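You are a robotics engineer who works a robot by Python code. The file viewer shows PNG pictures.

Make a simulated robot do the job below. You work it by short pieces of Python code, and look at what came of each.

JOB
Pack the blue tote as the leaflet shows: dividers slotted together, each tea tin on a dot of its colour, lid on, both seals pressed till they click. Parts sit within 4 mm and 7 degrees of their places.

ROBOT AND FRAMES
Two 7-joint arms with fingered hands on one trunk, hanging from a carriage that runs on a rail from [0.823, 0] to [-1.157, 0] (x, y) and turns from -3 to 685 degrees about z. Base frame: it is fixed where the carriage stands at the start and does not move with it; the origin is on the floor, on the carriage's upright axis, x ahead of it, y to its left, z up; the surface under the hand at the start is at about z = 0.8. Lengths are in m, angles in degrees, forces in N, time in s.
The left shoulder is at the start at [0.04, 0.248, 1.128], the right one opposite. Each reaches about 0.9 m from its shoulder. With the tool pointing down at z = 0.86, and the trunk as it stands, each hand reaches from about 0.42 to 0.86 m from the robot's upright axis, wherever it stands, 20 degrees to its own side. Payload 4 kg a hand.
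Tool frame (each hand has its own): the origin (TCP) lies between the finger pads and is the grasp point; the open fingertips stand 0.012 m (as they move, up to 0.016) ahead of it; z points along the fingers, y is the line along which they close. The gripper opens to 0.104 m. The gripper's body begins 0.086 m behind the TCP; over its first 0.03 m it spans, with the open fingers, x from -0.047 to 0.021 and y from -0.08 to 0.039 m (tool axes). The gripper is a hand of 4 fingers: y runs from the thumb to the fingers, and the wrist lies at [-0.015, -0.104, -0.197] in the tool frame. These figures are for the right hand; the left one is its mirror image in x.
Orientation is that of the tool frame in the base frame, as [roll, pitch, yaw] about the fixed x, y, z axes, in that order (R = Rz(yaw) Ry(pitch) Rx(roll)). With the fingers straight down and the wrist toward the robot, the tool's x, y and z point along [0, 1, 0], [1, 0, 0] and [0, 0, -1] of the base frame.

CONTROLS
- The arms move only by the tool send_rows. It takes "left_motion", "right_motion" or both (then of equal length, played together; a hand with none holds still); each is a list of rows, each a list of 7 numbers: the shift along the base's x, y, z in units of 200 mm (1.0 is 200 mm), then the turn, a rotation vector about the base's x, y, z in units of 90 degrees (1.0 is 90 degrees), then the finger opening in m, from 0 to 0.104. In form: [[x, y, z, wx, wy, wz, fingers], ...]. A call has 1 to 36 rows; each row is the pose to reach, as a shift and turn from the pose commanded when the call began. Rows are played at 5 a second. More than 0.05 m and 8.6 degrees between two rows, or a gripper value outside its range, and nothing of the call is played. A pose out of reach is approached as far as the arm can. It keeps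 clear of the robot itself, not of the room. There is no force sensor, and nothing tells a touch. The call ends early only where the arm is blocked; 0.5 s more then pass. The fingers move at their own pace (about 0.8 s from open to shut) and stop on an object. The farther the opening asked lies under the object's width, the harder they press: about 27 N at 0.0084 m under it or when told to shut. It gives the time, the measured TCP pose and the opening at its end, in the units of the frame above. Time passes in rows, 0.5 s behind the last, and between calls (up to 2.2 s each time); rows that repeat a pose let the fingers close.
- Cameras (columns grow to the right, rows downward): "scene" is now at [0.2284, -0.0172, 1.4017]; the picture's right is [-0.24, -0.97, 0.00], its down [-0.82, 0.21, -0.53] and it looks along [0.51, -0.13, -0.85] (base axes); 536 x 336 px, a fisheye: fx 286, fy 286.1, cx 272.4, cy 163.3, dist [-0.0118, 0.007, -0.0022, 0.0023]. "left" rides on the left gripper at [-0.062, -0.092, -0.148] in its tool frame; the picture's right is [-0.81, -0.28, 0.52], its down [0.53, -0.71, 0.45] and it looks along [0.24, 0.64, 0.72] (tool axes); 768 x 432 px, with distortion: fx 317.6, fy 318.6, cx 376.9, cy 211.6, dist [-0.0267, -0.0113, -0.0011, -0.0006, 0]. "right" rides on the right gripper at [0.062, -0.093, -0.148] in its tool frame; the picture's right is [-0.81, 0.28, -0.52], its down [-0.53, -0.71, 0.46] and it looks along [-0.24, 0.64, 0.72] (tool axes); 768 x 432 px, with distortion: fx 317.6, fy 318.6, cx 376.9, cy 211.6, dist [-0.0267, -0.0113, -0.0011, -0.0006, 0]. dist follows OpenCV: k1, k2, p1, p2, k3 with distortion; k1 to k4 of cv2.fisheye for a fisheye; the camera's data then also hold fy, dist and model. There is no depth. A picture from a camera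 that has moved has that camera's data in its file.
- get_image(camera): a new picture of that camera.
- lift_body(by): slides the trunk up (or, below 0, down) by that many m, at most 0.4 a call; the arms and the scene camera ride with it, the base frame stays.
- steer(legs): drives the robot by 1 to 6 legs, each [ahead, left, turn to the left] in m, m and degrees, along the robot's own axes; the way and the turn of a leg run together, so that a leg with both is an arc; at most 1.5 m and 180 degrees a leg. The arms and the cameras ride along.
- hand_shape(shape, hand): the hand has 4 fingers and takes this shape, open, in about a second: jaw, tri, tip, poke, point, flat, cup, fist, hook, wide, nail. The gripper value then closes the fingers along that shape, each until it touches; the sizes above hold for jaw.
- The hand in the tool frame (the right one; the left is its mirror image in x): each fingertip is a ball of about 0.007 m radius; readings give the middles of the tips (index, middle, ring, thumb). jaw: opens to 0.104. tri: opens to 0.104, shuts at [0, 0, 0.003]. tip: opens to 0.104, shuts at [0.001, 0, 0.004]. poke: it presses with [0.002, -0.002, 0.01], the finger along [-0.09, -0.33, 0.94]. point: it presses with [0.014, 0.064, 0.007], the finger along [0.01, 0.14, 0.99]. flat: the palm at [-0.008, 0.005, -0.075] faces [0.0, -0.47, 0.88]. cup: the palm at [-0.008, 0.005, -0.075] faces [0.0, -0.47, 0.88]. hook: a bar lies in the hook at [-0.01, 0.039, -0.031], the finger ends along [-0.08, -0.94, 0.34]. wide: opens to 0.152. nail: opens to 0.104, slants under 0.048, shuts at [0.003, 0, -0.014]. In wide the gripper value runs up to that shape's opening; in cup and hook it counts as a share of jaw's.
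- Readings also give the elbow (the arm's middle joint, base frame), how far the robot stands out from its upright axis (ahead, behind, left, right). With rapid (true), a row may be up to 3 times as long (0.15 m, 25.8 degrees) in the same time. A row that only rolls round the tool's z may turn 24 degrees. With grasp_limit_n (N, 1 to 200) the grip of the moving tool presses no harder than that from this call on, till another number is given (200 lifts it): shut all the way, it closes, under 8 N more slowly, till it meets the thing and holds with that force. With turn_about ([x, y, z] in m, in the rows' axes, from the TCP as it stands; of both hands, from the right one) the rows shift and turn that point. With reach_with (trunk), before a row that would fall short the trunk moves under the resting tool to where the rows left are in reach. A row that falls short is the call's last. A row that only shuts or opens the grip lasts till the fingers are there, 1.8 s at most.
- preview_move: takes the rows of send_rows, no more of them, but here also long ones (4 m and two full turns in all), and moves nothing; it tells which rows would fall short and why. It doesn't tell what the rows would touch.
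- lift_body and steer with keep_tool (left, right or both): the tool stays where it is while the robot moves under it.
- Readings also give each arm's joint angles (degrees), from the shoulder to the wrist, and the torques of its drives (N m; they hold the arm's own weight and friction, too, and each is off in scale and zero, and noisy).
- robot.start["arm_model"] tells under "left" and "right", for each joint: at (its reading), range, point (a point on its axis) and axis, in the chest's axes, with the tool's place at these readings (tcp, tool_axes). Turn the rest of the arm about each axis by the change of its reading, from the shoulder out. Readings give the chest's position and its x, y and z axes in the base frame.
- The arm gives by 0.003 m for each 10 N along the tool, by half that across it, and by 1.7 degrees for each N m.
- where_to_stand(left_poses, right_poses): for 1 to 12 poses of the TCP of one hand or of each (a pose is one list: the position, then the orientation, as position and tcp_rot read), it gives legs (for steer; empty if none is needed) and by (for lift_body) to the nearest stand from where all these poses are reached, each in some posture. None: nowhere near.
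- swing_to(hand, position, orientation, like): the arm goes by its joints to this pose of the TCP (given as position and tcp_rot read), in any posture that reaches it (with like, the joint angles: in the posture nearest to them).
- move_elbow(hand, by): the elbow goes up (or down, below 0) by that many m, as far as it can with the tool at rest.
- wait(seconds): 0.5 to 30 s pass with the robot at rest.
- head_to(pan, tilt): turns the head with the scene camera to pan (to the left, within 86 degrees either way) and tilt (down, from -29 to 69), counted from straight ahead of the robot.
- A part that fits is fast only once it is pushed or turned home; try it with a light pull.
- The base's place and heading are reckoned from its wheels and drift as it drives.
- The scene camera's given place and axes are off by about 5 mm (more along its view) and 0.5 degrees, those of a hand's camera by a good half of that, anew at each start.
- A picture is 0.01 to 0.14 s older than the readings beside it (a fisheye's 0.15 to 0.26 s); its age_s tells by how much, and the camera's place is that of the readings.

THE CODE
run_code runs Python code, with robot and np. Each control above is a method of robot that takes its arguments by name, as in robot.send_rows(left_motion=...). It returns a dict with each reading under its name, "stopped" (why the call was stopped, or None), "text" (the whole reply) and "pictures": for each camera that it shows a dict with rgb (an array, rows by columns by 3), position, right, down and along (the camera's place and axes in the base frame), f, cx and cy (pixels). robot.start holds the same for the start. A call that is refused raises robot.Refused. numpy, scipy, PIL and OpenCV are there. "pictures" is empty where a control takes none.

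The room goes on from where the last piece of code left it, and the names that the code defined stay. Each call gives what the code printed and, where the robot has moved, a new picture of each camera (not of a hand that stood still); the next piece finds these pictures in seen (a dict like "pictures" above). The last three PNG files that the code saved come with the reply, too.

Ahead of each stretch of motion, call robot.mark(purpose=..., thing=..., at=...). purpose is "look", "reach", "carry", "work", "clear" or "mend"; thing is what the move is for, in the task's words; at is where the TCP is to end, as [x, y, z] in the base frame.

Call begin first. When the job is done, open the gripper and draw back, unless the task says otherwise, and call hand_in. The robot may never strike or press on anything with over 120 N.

Request:
begin()

```text
The code runs in /workdir/runs/start0.
time_s: 0.0
left_position: [0.5329, -0.0143, 1.0352]
left_tcp_rot: [-179.9, 0.0, 90.0]
left_finger_gap: 0.1036
left_shape: jaw
left_fingertips: [[-0.0059, 0.0583, 0.0028], [0.011, 0.0585, 0.0045], [0.0272, 0.0599, -0.0006], [-0.0003, -0.0585, 0.0012]]
left_joint angles: [65.6, 6.5, -47.7, 102.1, 27.7, -115.2, 55.1]
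left_joint torques: [19.81, -1.56, 5.02, 4.37, -0.25, 0.35, 0.04]
left_elbow: [0.3455, 0.2625, 1.0148]
right_position: [0.4239, -0.4125, 1.1135]
right_tcp_rot: [179.9, 0.0, 89.9]
right_finger_gap: 0.1037
right_shape: jaw
right_fingertips: [[0.0055, 0.0578, 0.0034], [-0.0112, 0.0589, 0.0036], [-0.0288, 0.0598, -0.0003], [0.0004, -0.0597, 0.0019]]
right_joint angles: [31.1, 119.9, -13.4, 122.4, 107.6, -58.7, 25.4]
right_joint torques: [4.95, 8.38, 9.36, -3.45, -0.2, 0.62, 0.05]
right_elbow: [-0.0168, -0.5322, 1.2776]
trunk travel left (down, up): [-0.25, 0.513]
robot x, y, heading: [-0.0013, -0.0011, 0.1]
stands out: [0.61, 0.094, 0.332, 0.613]
chest position: [0.0004, -0.0005, 1.1279]
chest axes: [[1.0, 0.0, 0.0], [0.0, 1.0, 0.0], [0.0, 0.0, 1.0]]
head pan, tilt: [-14.1, 58.2]
at 0 s; pictures: scene, right, left
```

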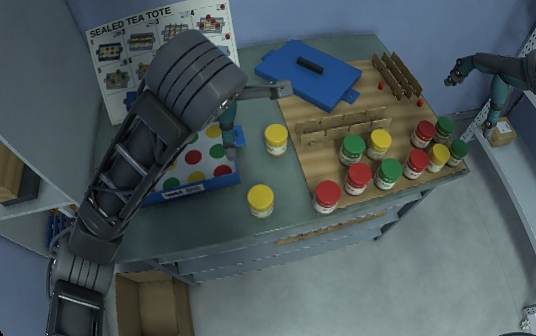

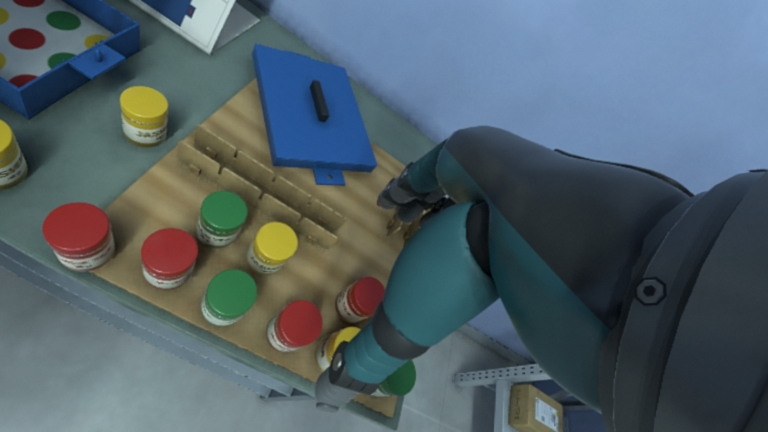

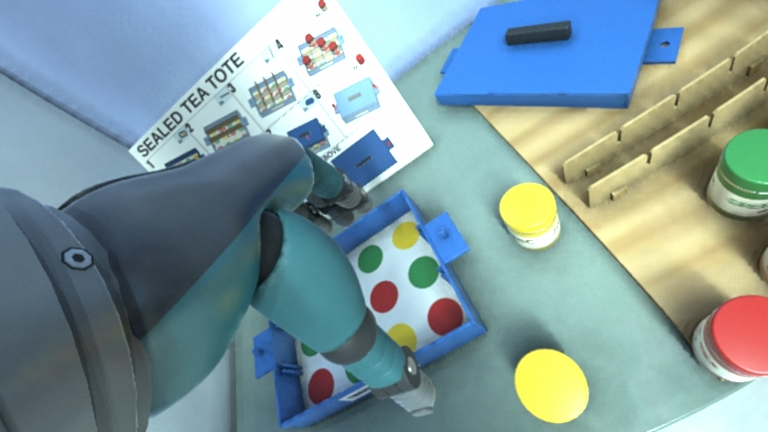

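```python
import cv2, json
from PIL import Image
print(robot.start.keys())
for k,v in robot.start['pictures'].items():
    print(k, {a:(b if a!='rgb' else b.shape) for a,b in v.items()})
print(json.dumps(robot.start['arm_model']))
def save(name, rgb, crop=None, s=1):
    im=np.asarray(rgb)
    if crop: im=im[crop[1]:crop[3],crop[0]:crop[2]]
    if s!=1: im=cv2.resize(im,None,fx=s,fy=s,interpolation=cv2.INTER_CUBIC)
    Image.fromarray(im).save(name)
P0=robot.start['pictures']
save('s.png',P0['scene']['rgb'],None,3)
save('l.png',P0['left']['rgb'],(100,0,460,240),4)
save('r.png',P0['right']['rgb'],(0,0,460,432),3)
```

```text
dict_keys(['stopped', 'text', 'time_s', 'left_position', 'left_tcp_rot', 'left_finger_gap', 'left_shape', 'left_fingertips', 'left_joint angles', 'left_joint torques', 'left_elbow', 'right_position', 'right_tcp_rot', 'right_finger_gap', 'right_shape', 'right_fingertips', 'right_joint angles', 'right_joint torques', 'right_elbow', 'trunk travel left (down, up)', 'robot x, y, heading', 'stands out', 'chest position', 'chest axes', 'head pan, tilt', 'pictures', 'arm_model'])
scene {'position': array([ 0.2284, -0.0172,  1.4017]), 'right': array([-0.2444, -0.9697,  0.    ]), 'down': array([-0.8241,  0.2077, -0.5271]), 'along': array([ 0.5111, -0.1288, -0.8498]), 'f': 286.0, 'cx': 272.4, 'cy': 163.3, 'fy': 286.1, 'dist': array([-0.0118,  0.007 , -0.0022,  0.0023]), 'model': 'fisheye', 'age_s': 0.228, 'rgb': (336, 536, 3)}
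right {'position': array([ 0.3311, -0.3529,  1.264 ]), 'right': array([ 0.2753, -0.8111,  0.5161]), 'down': array([-0.7132, -0.5323, -0.4561]), 'along': array([ 0.6447, -0.2425, -0.725 ]), 'f': 317.6, 'cx': 376.9, 'cy': 211.6, 'fy': 318.6, 'dist': array([-0.0267, -0.0113, -0.0011, -0.0006,  0.    ]), 'model': 'radial', 'age_s': 0.054, 'rgb': (432, 768, 3)}
left {'position': array([ 0.4409, -0.0775,  1.1838]), 'right': array([-0.2772, -0.8095, -0.5175]), 'down': array([-0.7131,  0.5344, -0.4537]), 'along': array([ 0.6438,  0.2433, -0.7255]), 'f': 317.6, 'cx': 376.9, 'cy': 211.6, 'fy': 318.6, 'dist': array([-0.0267, -0.0113, -0.0011, -0.0006,  0.    ]), 'model': 'radial', 'age_s': 0.046, 'rgb': (432, 768, 3)}
{"left": {"at": [65.58, 6.54, -47.72, 102.07, 27.74, -115.17, 55.11], "range": [[-66.0, 170.0], [-23.0, 147.0], [-147.0, 147.0], [2.0, 144.0], [-164.0, 164.0], [-115.0, 115.0], [-172.0, 172.0]], "point": [[0.04, 0.1765, 0.0], [0.04, 0.2483, 0.0], [0.128, 0.2594, -0.04], [0.3444, 0.2626, -0.1155], [0.3917, 0.1778, -0.0509], [0.4294, 0.0003, 0.1047], [0.4625, 0.0003, 0.0608]], "axis": [[0.0, -1.0, 0.0], [0.4134, 0.0, 0.9106], [-0.9046, -0.1139, 0.4107], [-0.2361, -0.6684, -0.7054], [-0.1578, 0.7426, -0.6509], [-0.6552, -0.5719, -0.4936], [-0.6015, -0.0003, 0.7988]], "slides": [false, false, false, false, false, false, false], "tcp": [0.5338, -0.0147, -0.0926], "tool_axes": [[0.0, 1.0, 0.0004], [1.0, 0.0, -0.0004], [-0.0004, 0.0004, -1.0]]}, "right": {"at": [31.07, 119.92, -13.4, 122.38, 107.61, -58.71, 25.38], "range": [[-66.0, 170.0], [-23.0, 147.0], [-147.0, 147.0], [2.0, 144.0], [-164.0, 164.0], [-115.0, 115.0], [-172.0, 172.0]], "point": [[0.04, -0.1765, 0.0], [0.04, -0.2483, 0.0], [0.0149, -0.3326, 0.0416], [-0.0147, -0.5331, 0.1488], [0.0985, -0.5163, 0.1709], [0.3206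, -0.4286, 0.1829], [0.3537, -0.4286, 0.139]], "axis": [[0.0, -1.0, 0.0], [-0.8565, 0.0, -0.5161], [-0.2574, -0.8667, 0.4272], [-0.2367, 0.4852, 0.8418], [0.9291, 0.3665, 0.05], [0.3426, -0.9035, 0.2577], [0.6019, 0.0004, -0.7986]], "slides": [false, false, false, false, false, false, false], "tcp": [0.4251, -0.4135, -0.0143], "tool_axes": [[-0.0002, 1.0, 0.0003], [1.0, 0.0002, 0.0], [0.0, 0.0003, -1.0]]}}
at 0 s; pictures: s.png, l.png, r.png
```

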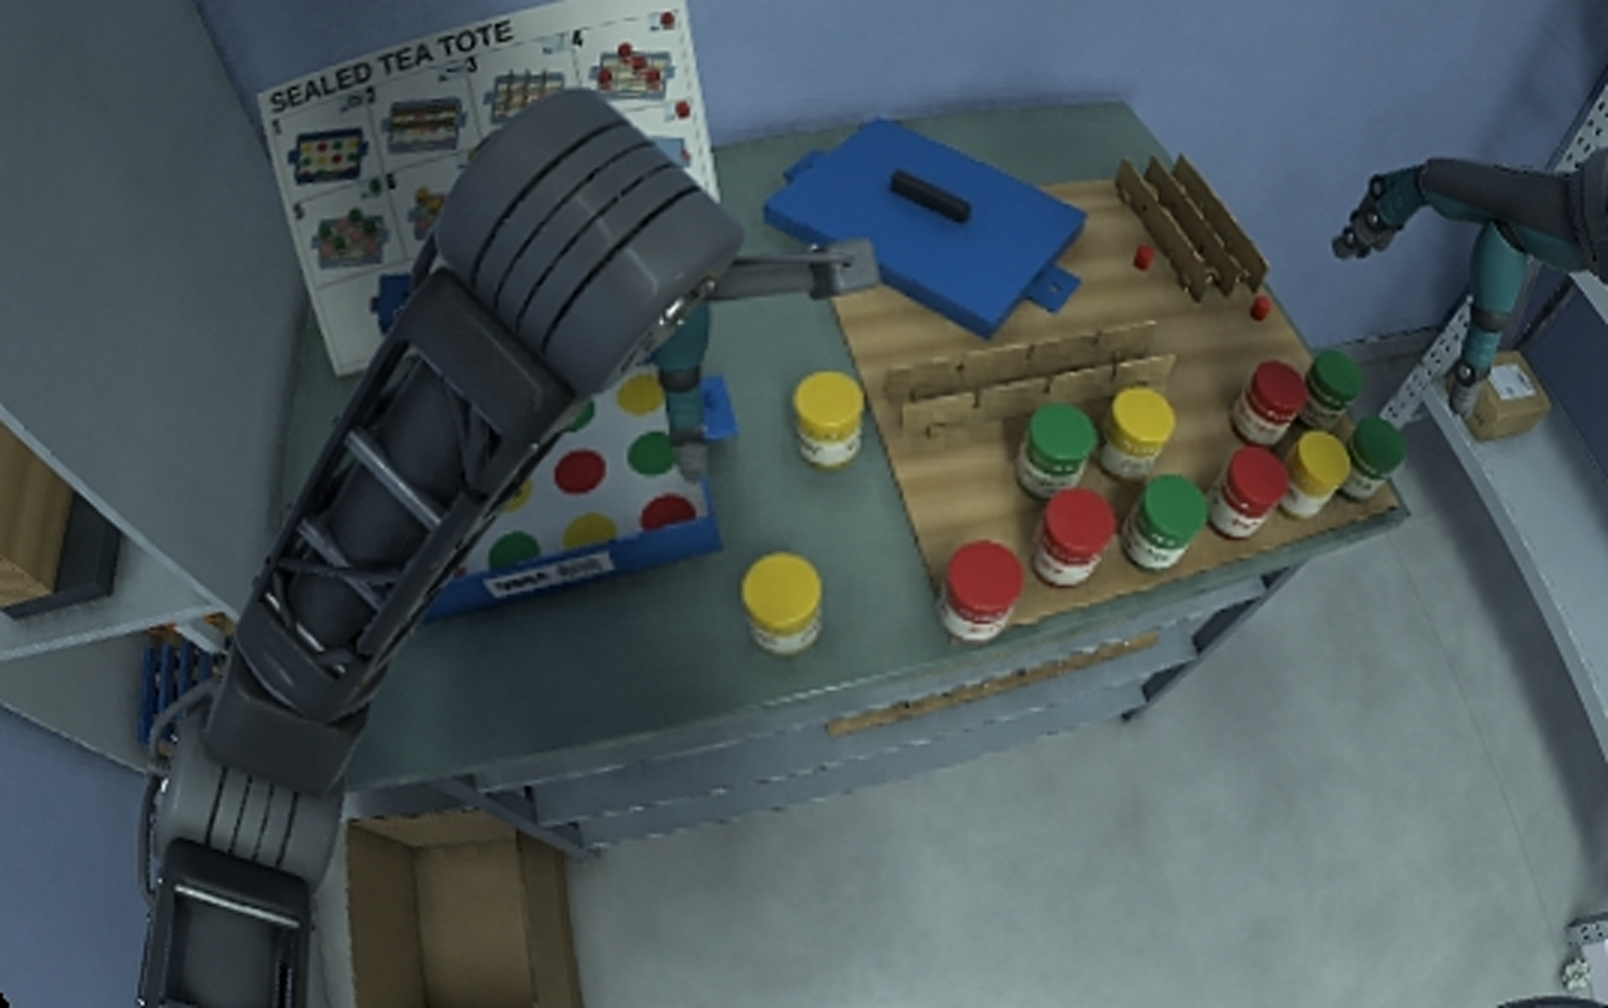

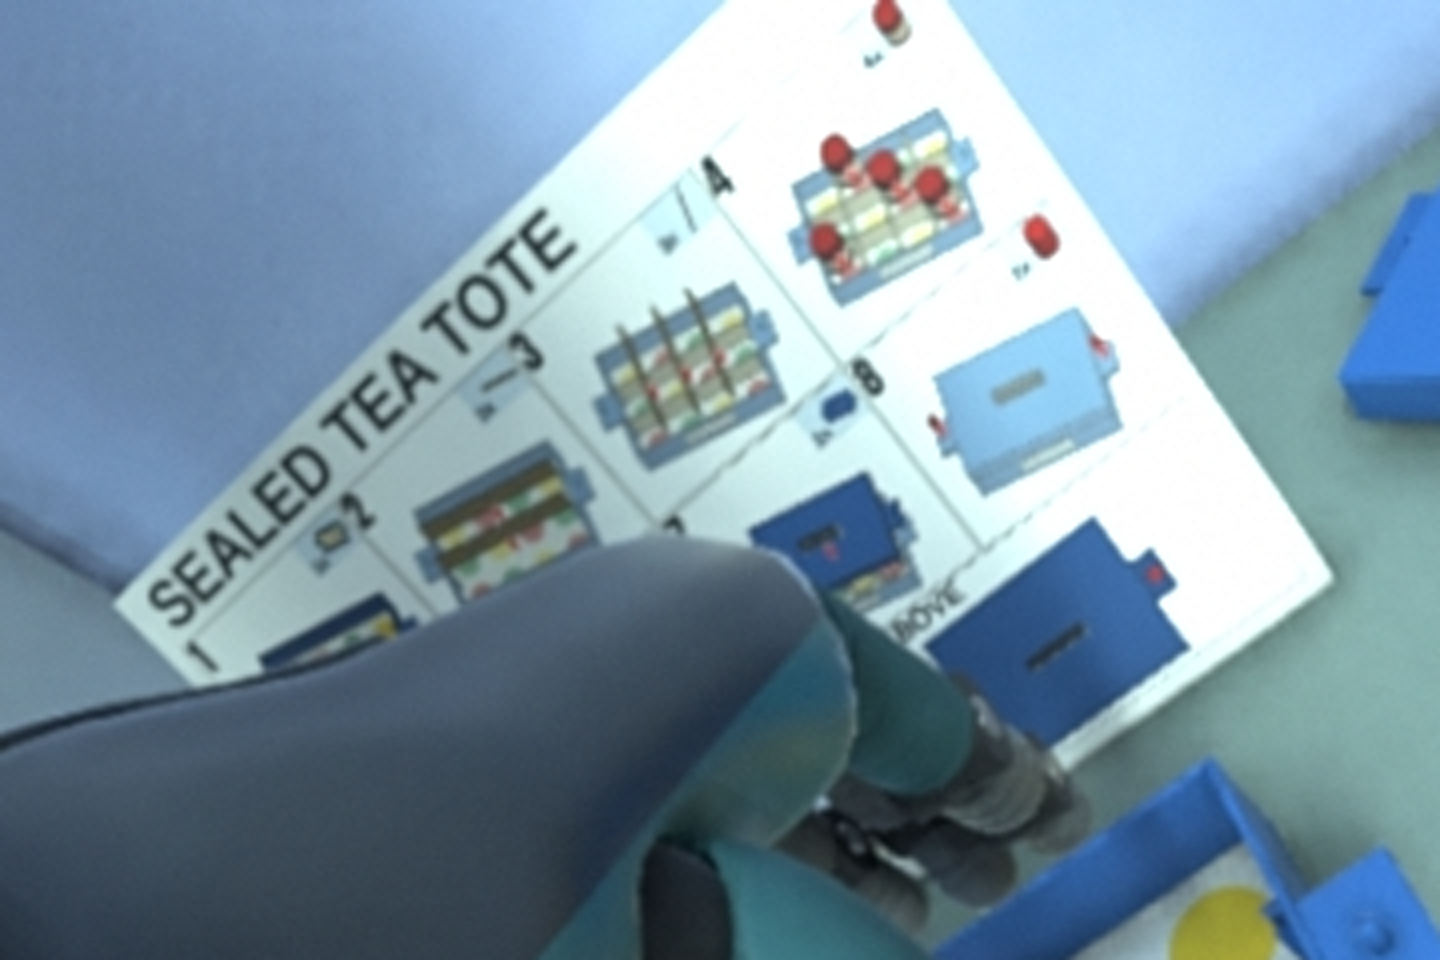

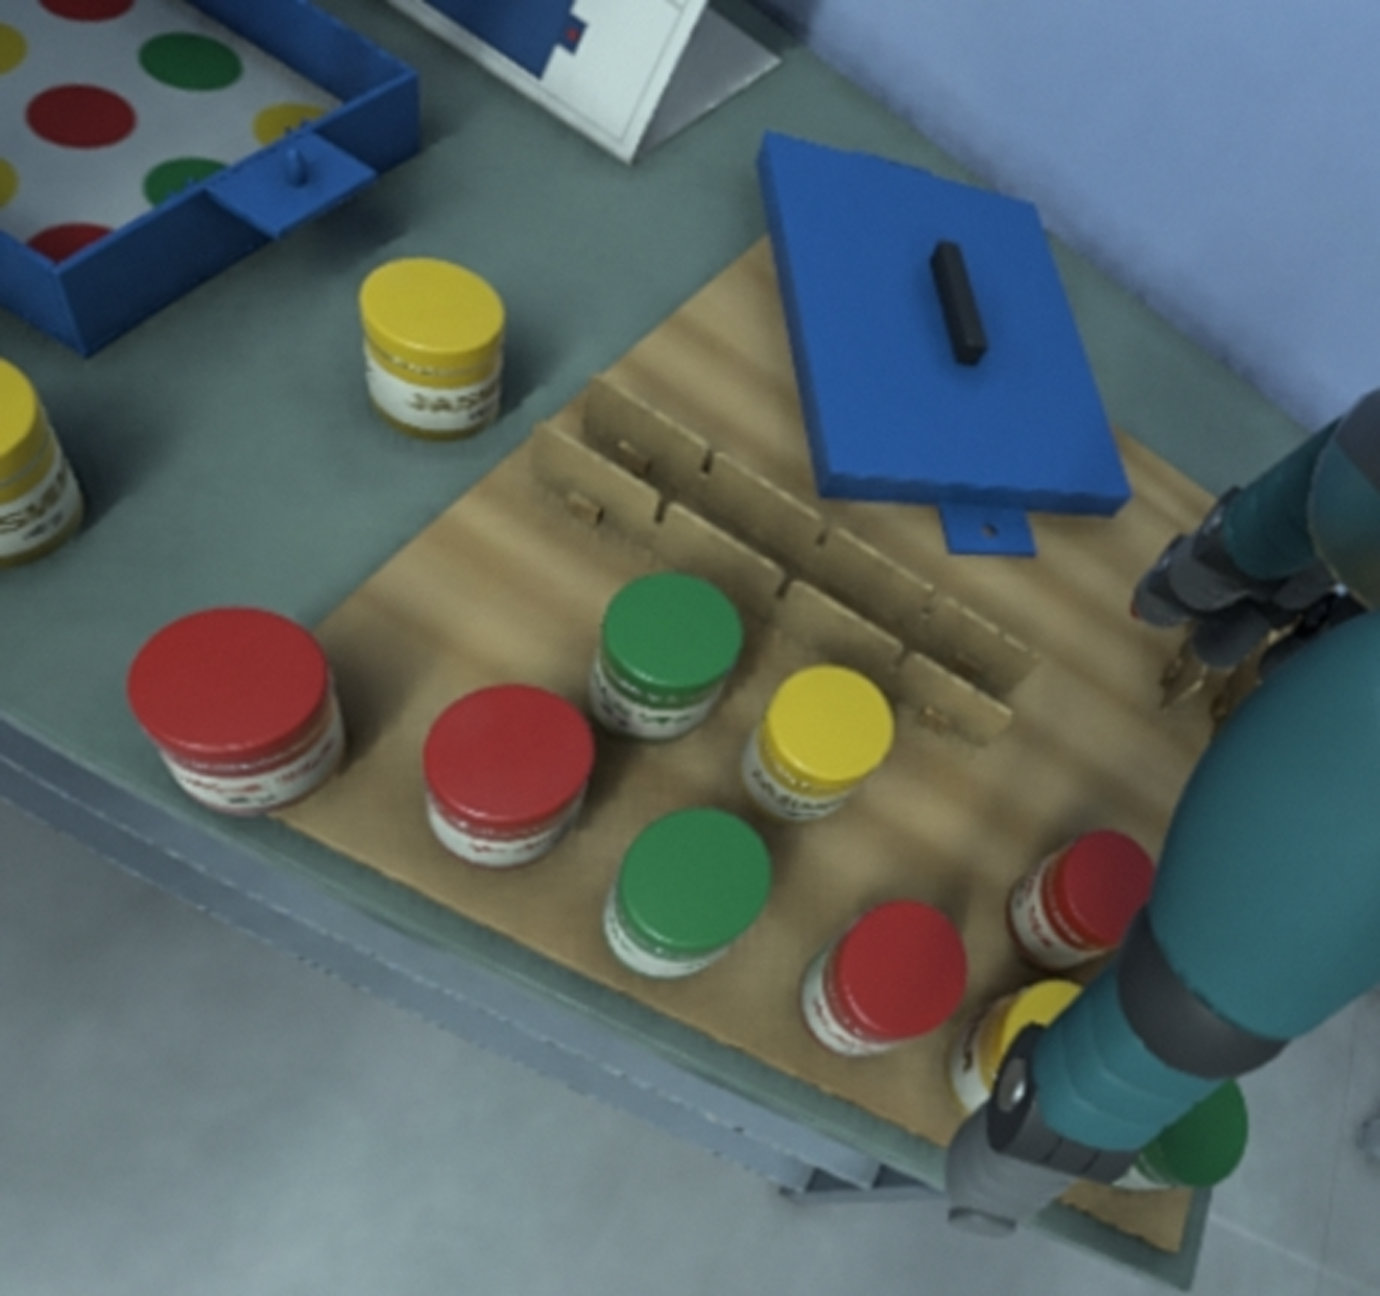

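```python
from scipy.spatial.transform import Rotation as Rot
from scipy.optimize import least_squares
def camR(c): 
    R=np.array([c['right'],c['down'],c['along']]).T
    u,_,vt=np.linalg.svd(R); return u@vt
def Kof(c): return np.array([[c['f'],0,c['cx']],[0,c.get('fy',c['f']),c['cy']],[0,0,1.]])
def proj(c,X):
    X=np.atleast_2d(np.asarray(X,float)); Y=(X-c['position'])@camR(c)
    if c['model']=='fisheye':
        r=np.hypot(Y[:,0],Y[:,1]); th=np.arctan2(r,Y[:,2]); k=c['dist']
        td=th*(1+k[0]*th**2+k[1]*th**4+k[2]*th**6+k[3]*th**8)
        x=Y[:,0]/np.maximum(r,1e-9)*td; y=Y[:,1]/np.maximum(r,1e-9)*td
    else:
        a=Y[:,0]/Y[:,2]; b=Y[:,1]/Y[:,2]; k1,k2,p1,p2,k3=c['dist']; r2=a*a+b*b
        d=1+k1*r2+k2*r2**2+k3*r2**3
        x=a*d+2*p1*a*b+p2*(r2+2*a*a); y=b*d+p1*(r2+2*b*b)+2*p2*a*b
    return np.c_[x*c['f']+c['cx'],y*c['fy']+c['cy']]
def ray(c,uv):
    uv=np.atleast_2d(np.asarray(uv,float))
    if c['model']=='fisheye':
        x=(uv[:,0]-c['cx'])/c['f']; y=(uv[:,1]-c['cy'])/c['fy']; td=np.hypot(x,y); th=td.copy(); k=c['dist']
        for _ in range(20): th=td/(1+k[0]*th**2+k[1]*th**4+k[2]*th**6+k[3]*th**8)
        s=np.sin(th)/np.maximum(td,1e-9); d=np.c_[x*s,y*s,np.cos(th)]
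    else:
        p=cv2.undistortPointsIter(uv.reshape(-1,1,2),Kof(c),np.asarray(c['dist'],float),None,None,(3,50,1e-9)).reshape(-1,2)
        d=np.c_[p,np.ones(len(p))]; d/=np.linalg.norm(d,axis=1)[:,None]
    return d@camR(c).T
def onz(c,uv,z):
    d=ray(c,uv); t=(z-c['position'][2])/d[:,2]; return c['position']+d*t[:,None]
def tri(obs):
    A=np.zeros((3,3)); b=np.zeros(3)
    for c,uv in obs:
        d=ray(c,uv)[0]; M=np.eye(3)-np.outer(d,d); A+=M; b+=M@c['position']
    X=np.linalg.solve(A,b)
    return X,[np.round(proj(c,X)[0]-uv,1) for c,uv in obs]
def grab(cam,n=4):
    ims=[]
    for i in range(n):
        r=robot.get_image(camera=cam); c=r['pictures'][cam]; ims.append(c['rgb'].astype(np.float32))
    c=dict(c); c['rgb']=np.clip(np.mean(ims,0)+.5,0,255).astype(np.uint8); return c
def ortho(c,z,xr,yr,res=0.0005):
    xs=np.arange(xr[1],xr[0],-res); ys=np.arange(yr[1],yr[0],-res)
    X,Y=np.meshgrid(xs,ys,indexing='ij'); Pn=np.c_[X.ravel(),Y.ravel(),np.full(X.size,z)]
    uv=proj(c,Pn).astype(np.float32).reshape(len(xs),len(ys),2)
    return cv2.remap(c['rgb'],uv[...,0],uv[...,1],cv2.INTER_CUBIC)
def zoom(name,c,box,s=4,pts=None,lines=None,gain=1.0,grid=10):
    im=np.asarray(c['rgb'])[box[1]:box[3],box[0]:box[2]]
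    im=cv2.resize(im,None,fx=s,fy=s,interpolation=cv2.INTER_CUBIC)
    im=np.clip(im.astype(np.float32)*gain,0,255).astype(np.uint8).copy()
    f=lambda uv:(np.asarray(uv)-[box[0],box[1]]+.5)*s-.5
    if grid:
        for u in range((box[0]//grid+1)*grid,box[2],grid):
            x=int(round(f([u,0])[0])); cv2.line(im,(x,0),(x,6),(255,255,0),1)
            if (u//grid)%2==0: cv2.putText(im,str(u),(x-12,18),0,0.4,(255,255,0),1)
        for v in range((box[1]//grid+1)*grid,box[3],grid):
            y=int(round(f([0,v])[1])); cv2.line(im,(0,y),(6,y),(255,255,0),1)
            if (v//grid)%2==0: cv2.putText(im,str(v),(8,y+4),0,0.4,(255,255,0),1)
    if pts is not None:
        for p in f(proj(c,pts)): cv2.drawMarker(im,(int(round(p[0])),int(round(p[1]))),(255,0,255),cv2.MARKER_CROSS,9,1)
    if lines is not None:
        for L in lines:
            L=np.asarray(L,float); D=np.concatenate([np.linspace(L[i],L[i+1],8) for i in range(len(L)-1)])
            q=f(proj(c,D)); cv2.polylines(im,[np.round(q*16).astype(np.int32)],False,(255,0,255),1,cv2.LINE_AA,4)
    Image.fromarray(im).save(name); return im
np.set_printoptions(precision=4,suppress=True,linewidth=160)
A={k:grab(k,6) for k in ['scene','left','right']}
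r=robot.get_image(camera='scene'); print(r['text'])
zoom('l.png',A['left'],(230,170,620,432),4)
zoom('l2.png',A['left'],(420,0,768,260),4)
zoom('s.png',A['scene'],(240,20,490,230),6,gain=1.3)
```

```text
taken
at 0 s; pictures: l.png, l2.png, s.png
```

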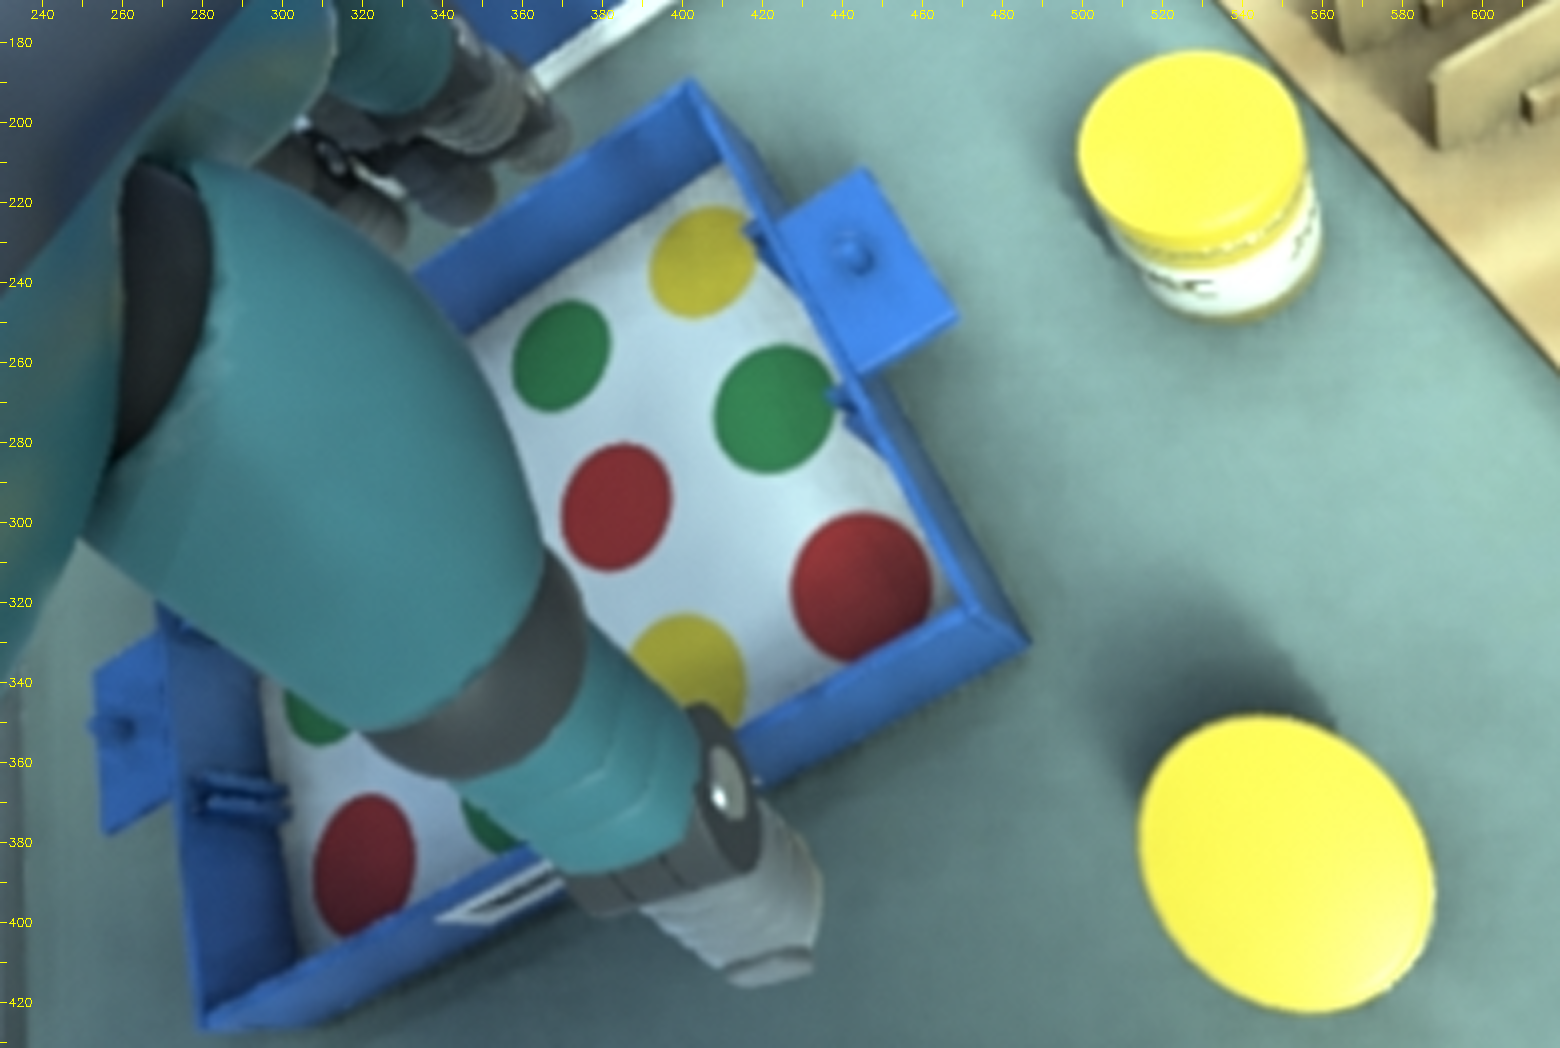

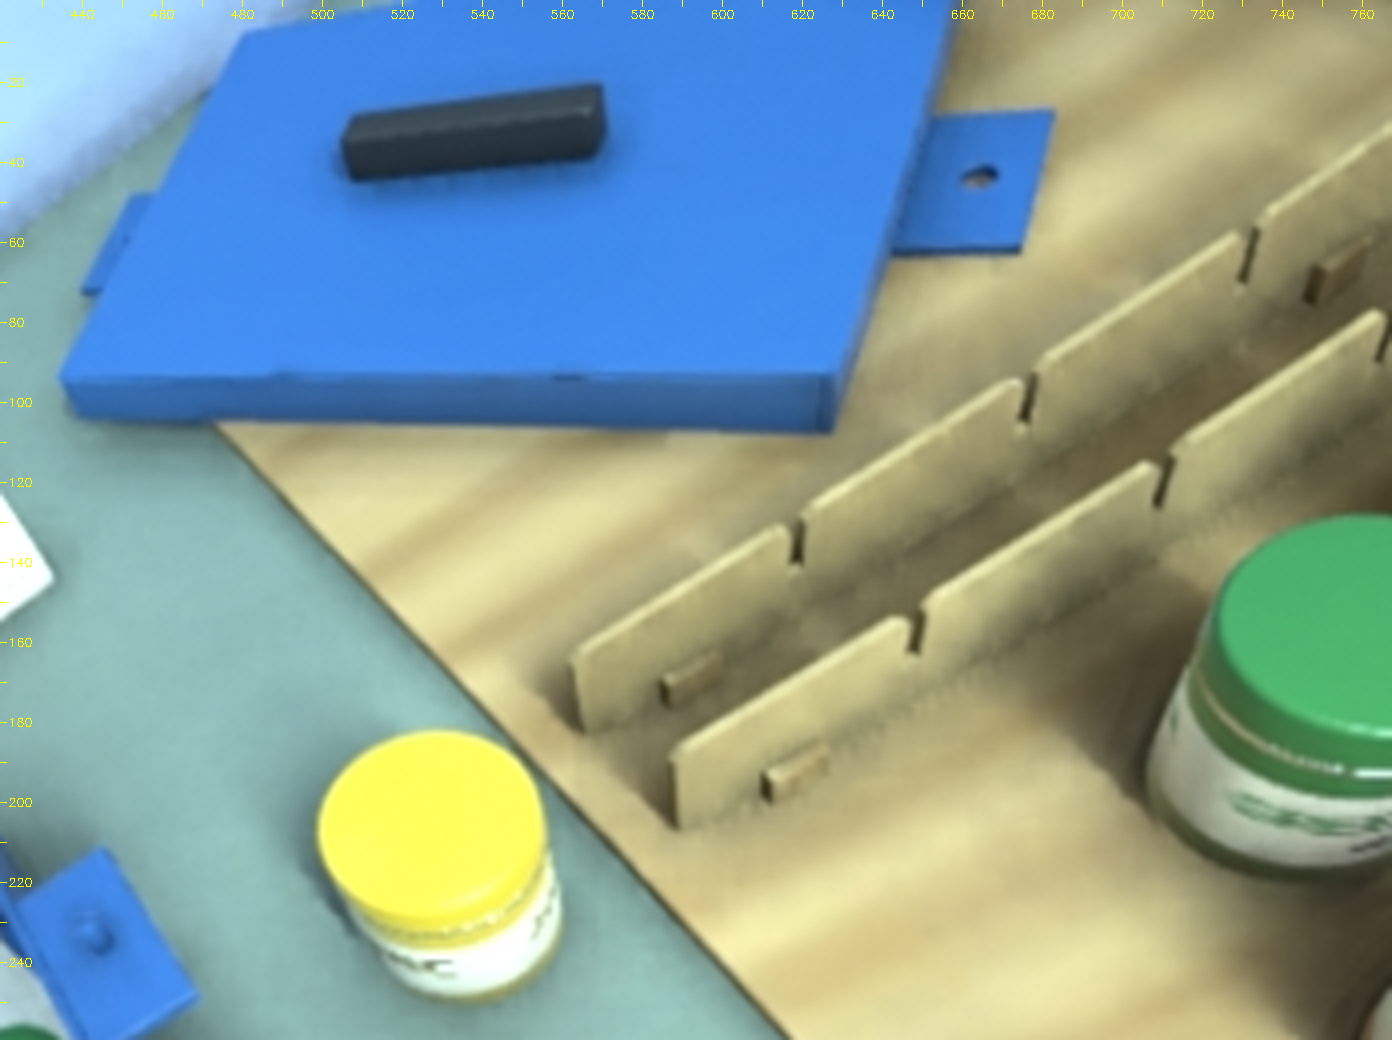

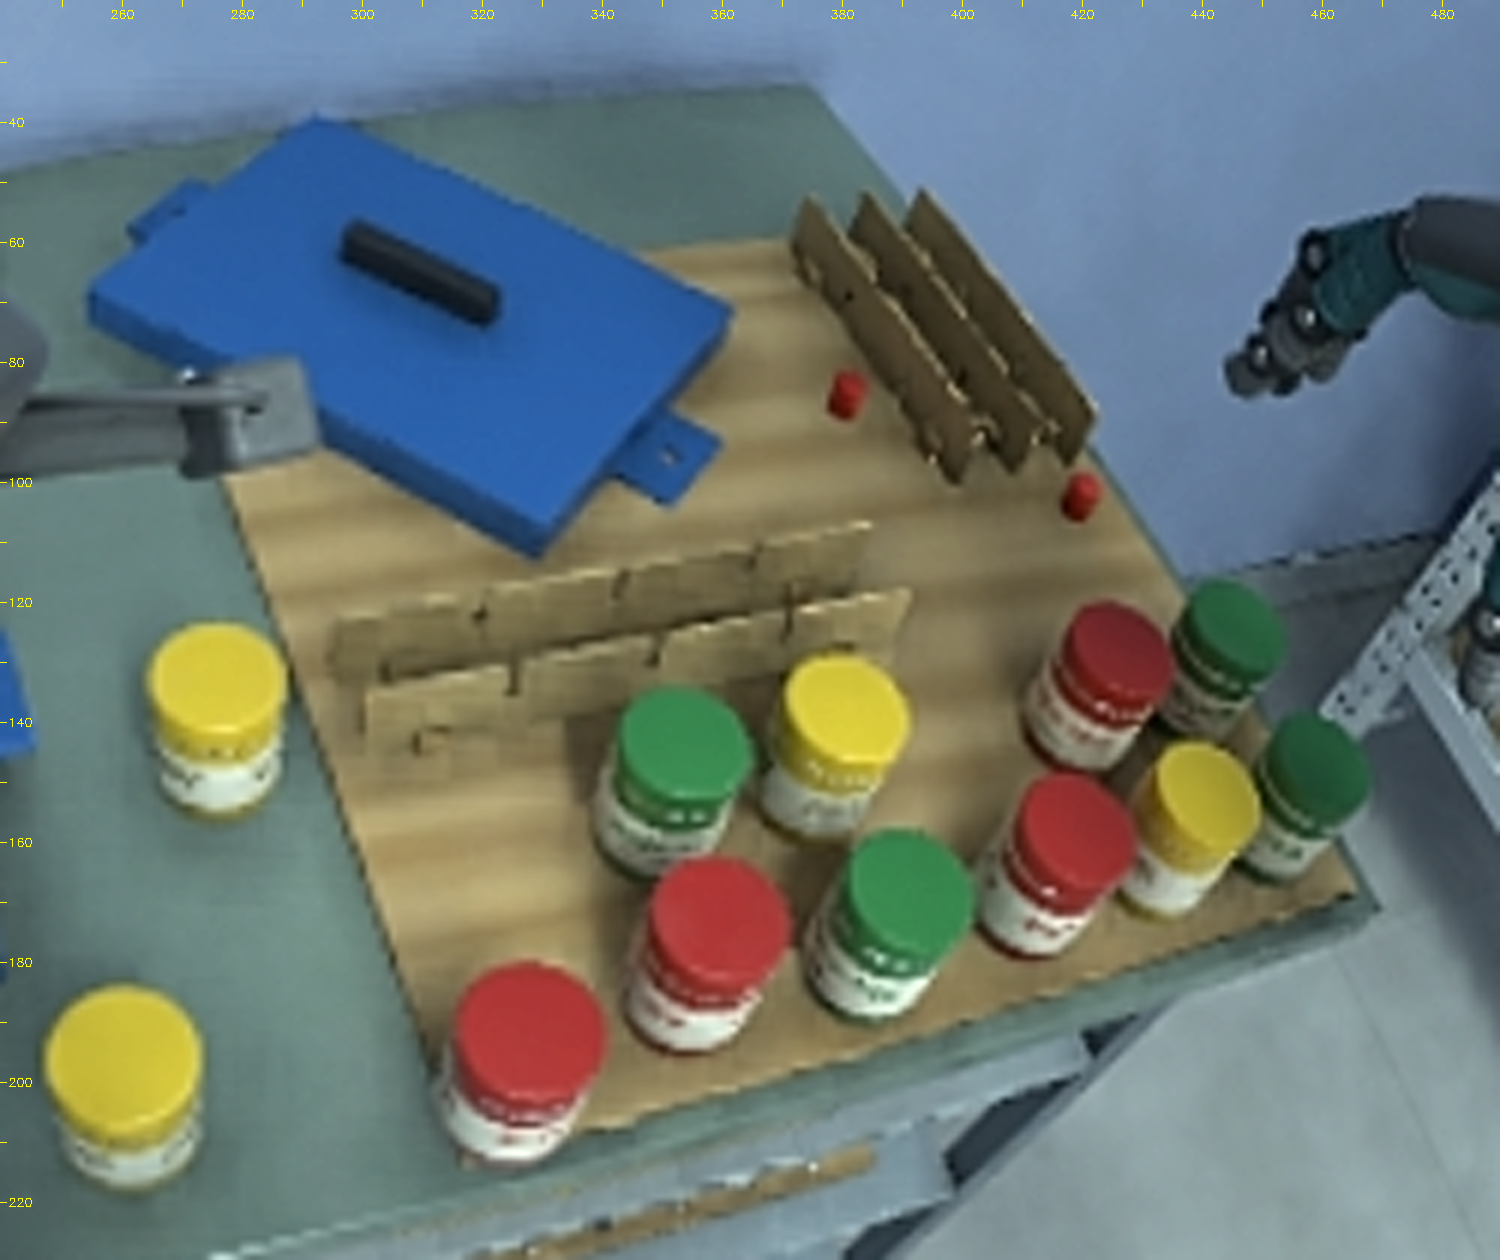

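```python
zoom('r.png',A['right'],(0,0,200,160),7,gain=1.4)
zoom('r2.png',A['right'],(160,30,400,260),6,gain=1.4)
zoom('s.png',A['scene'],(120,100,300,230),8,gain=1.4)
```

```text
at 0 s; pictures: r.png, r2.png, s.png
```

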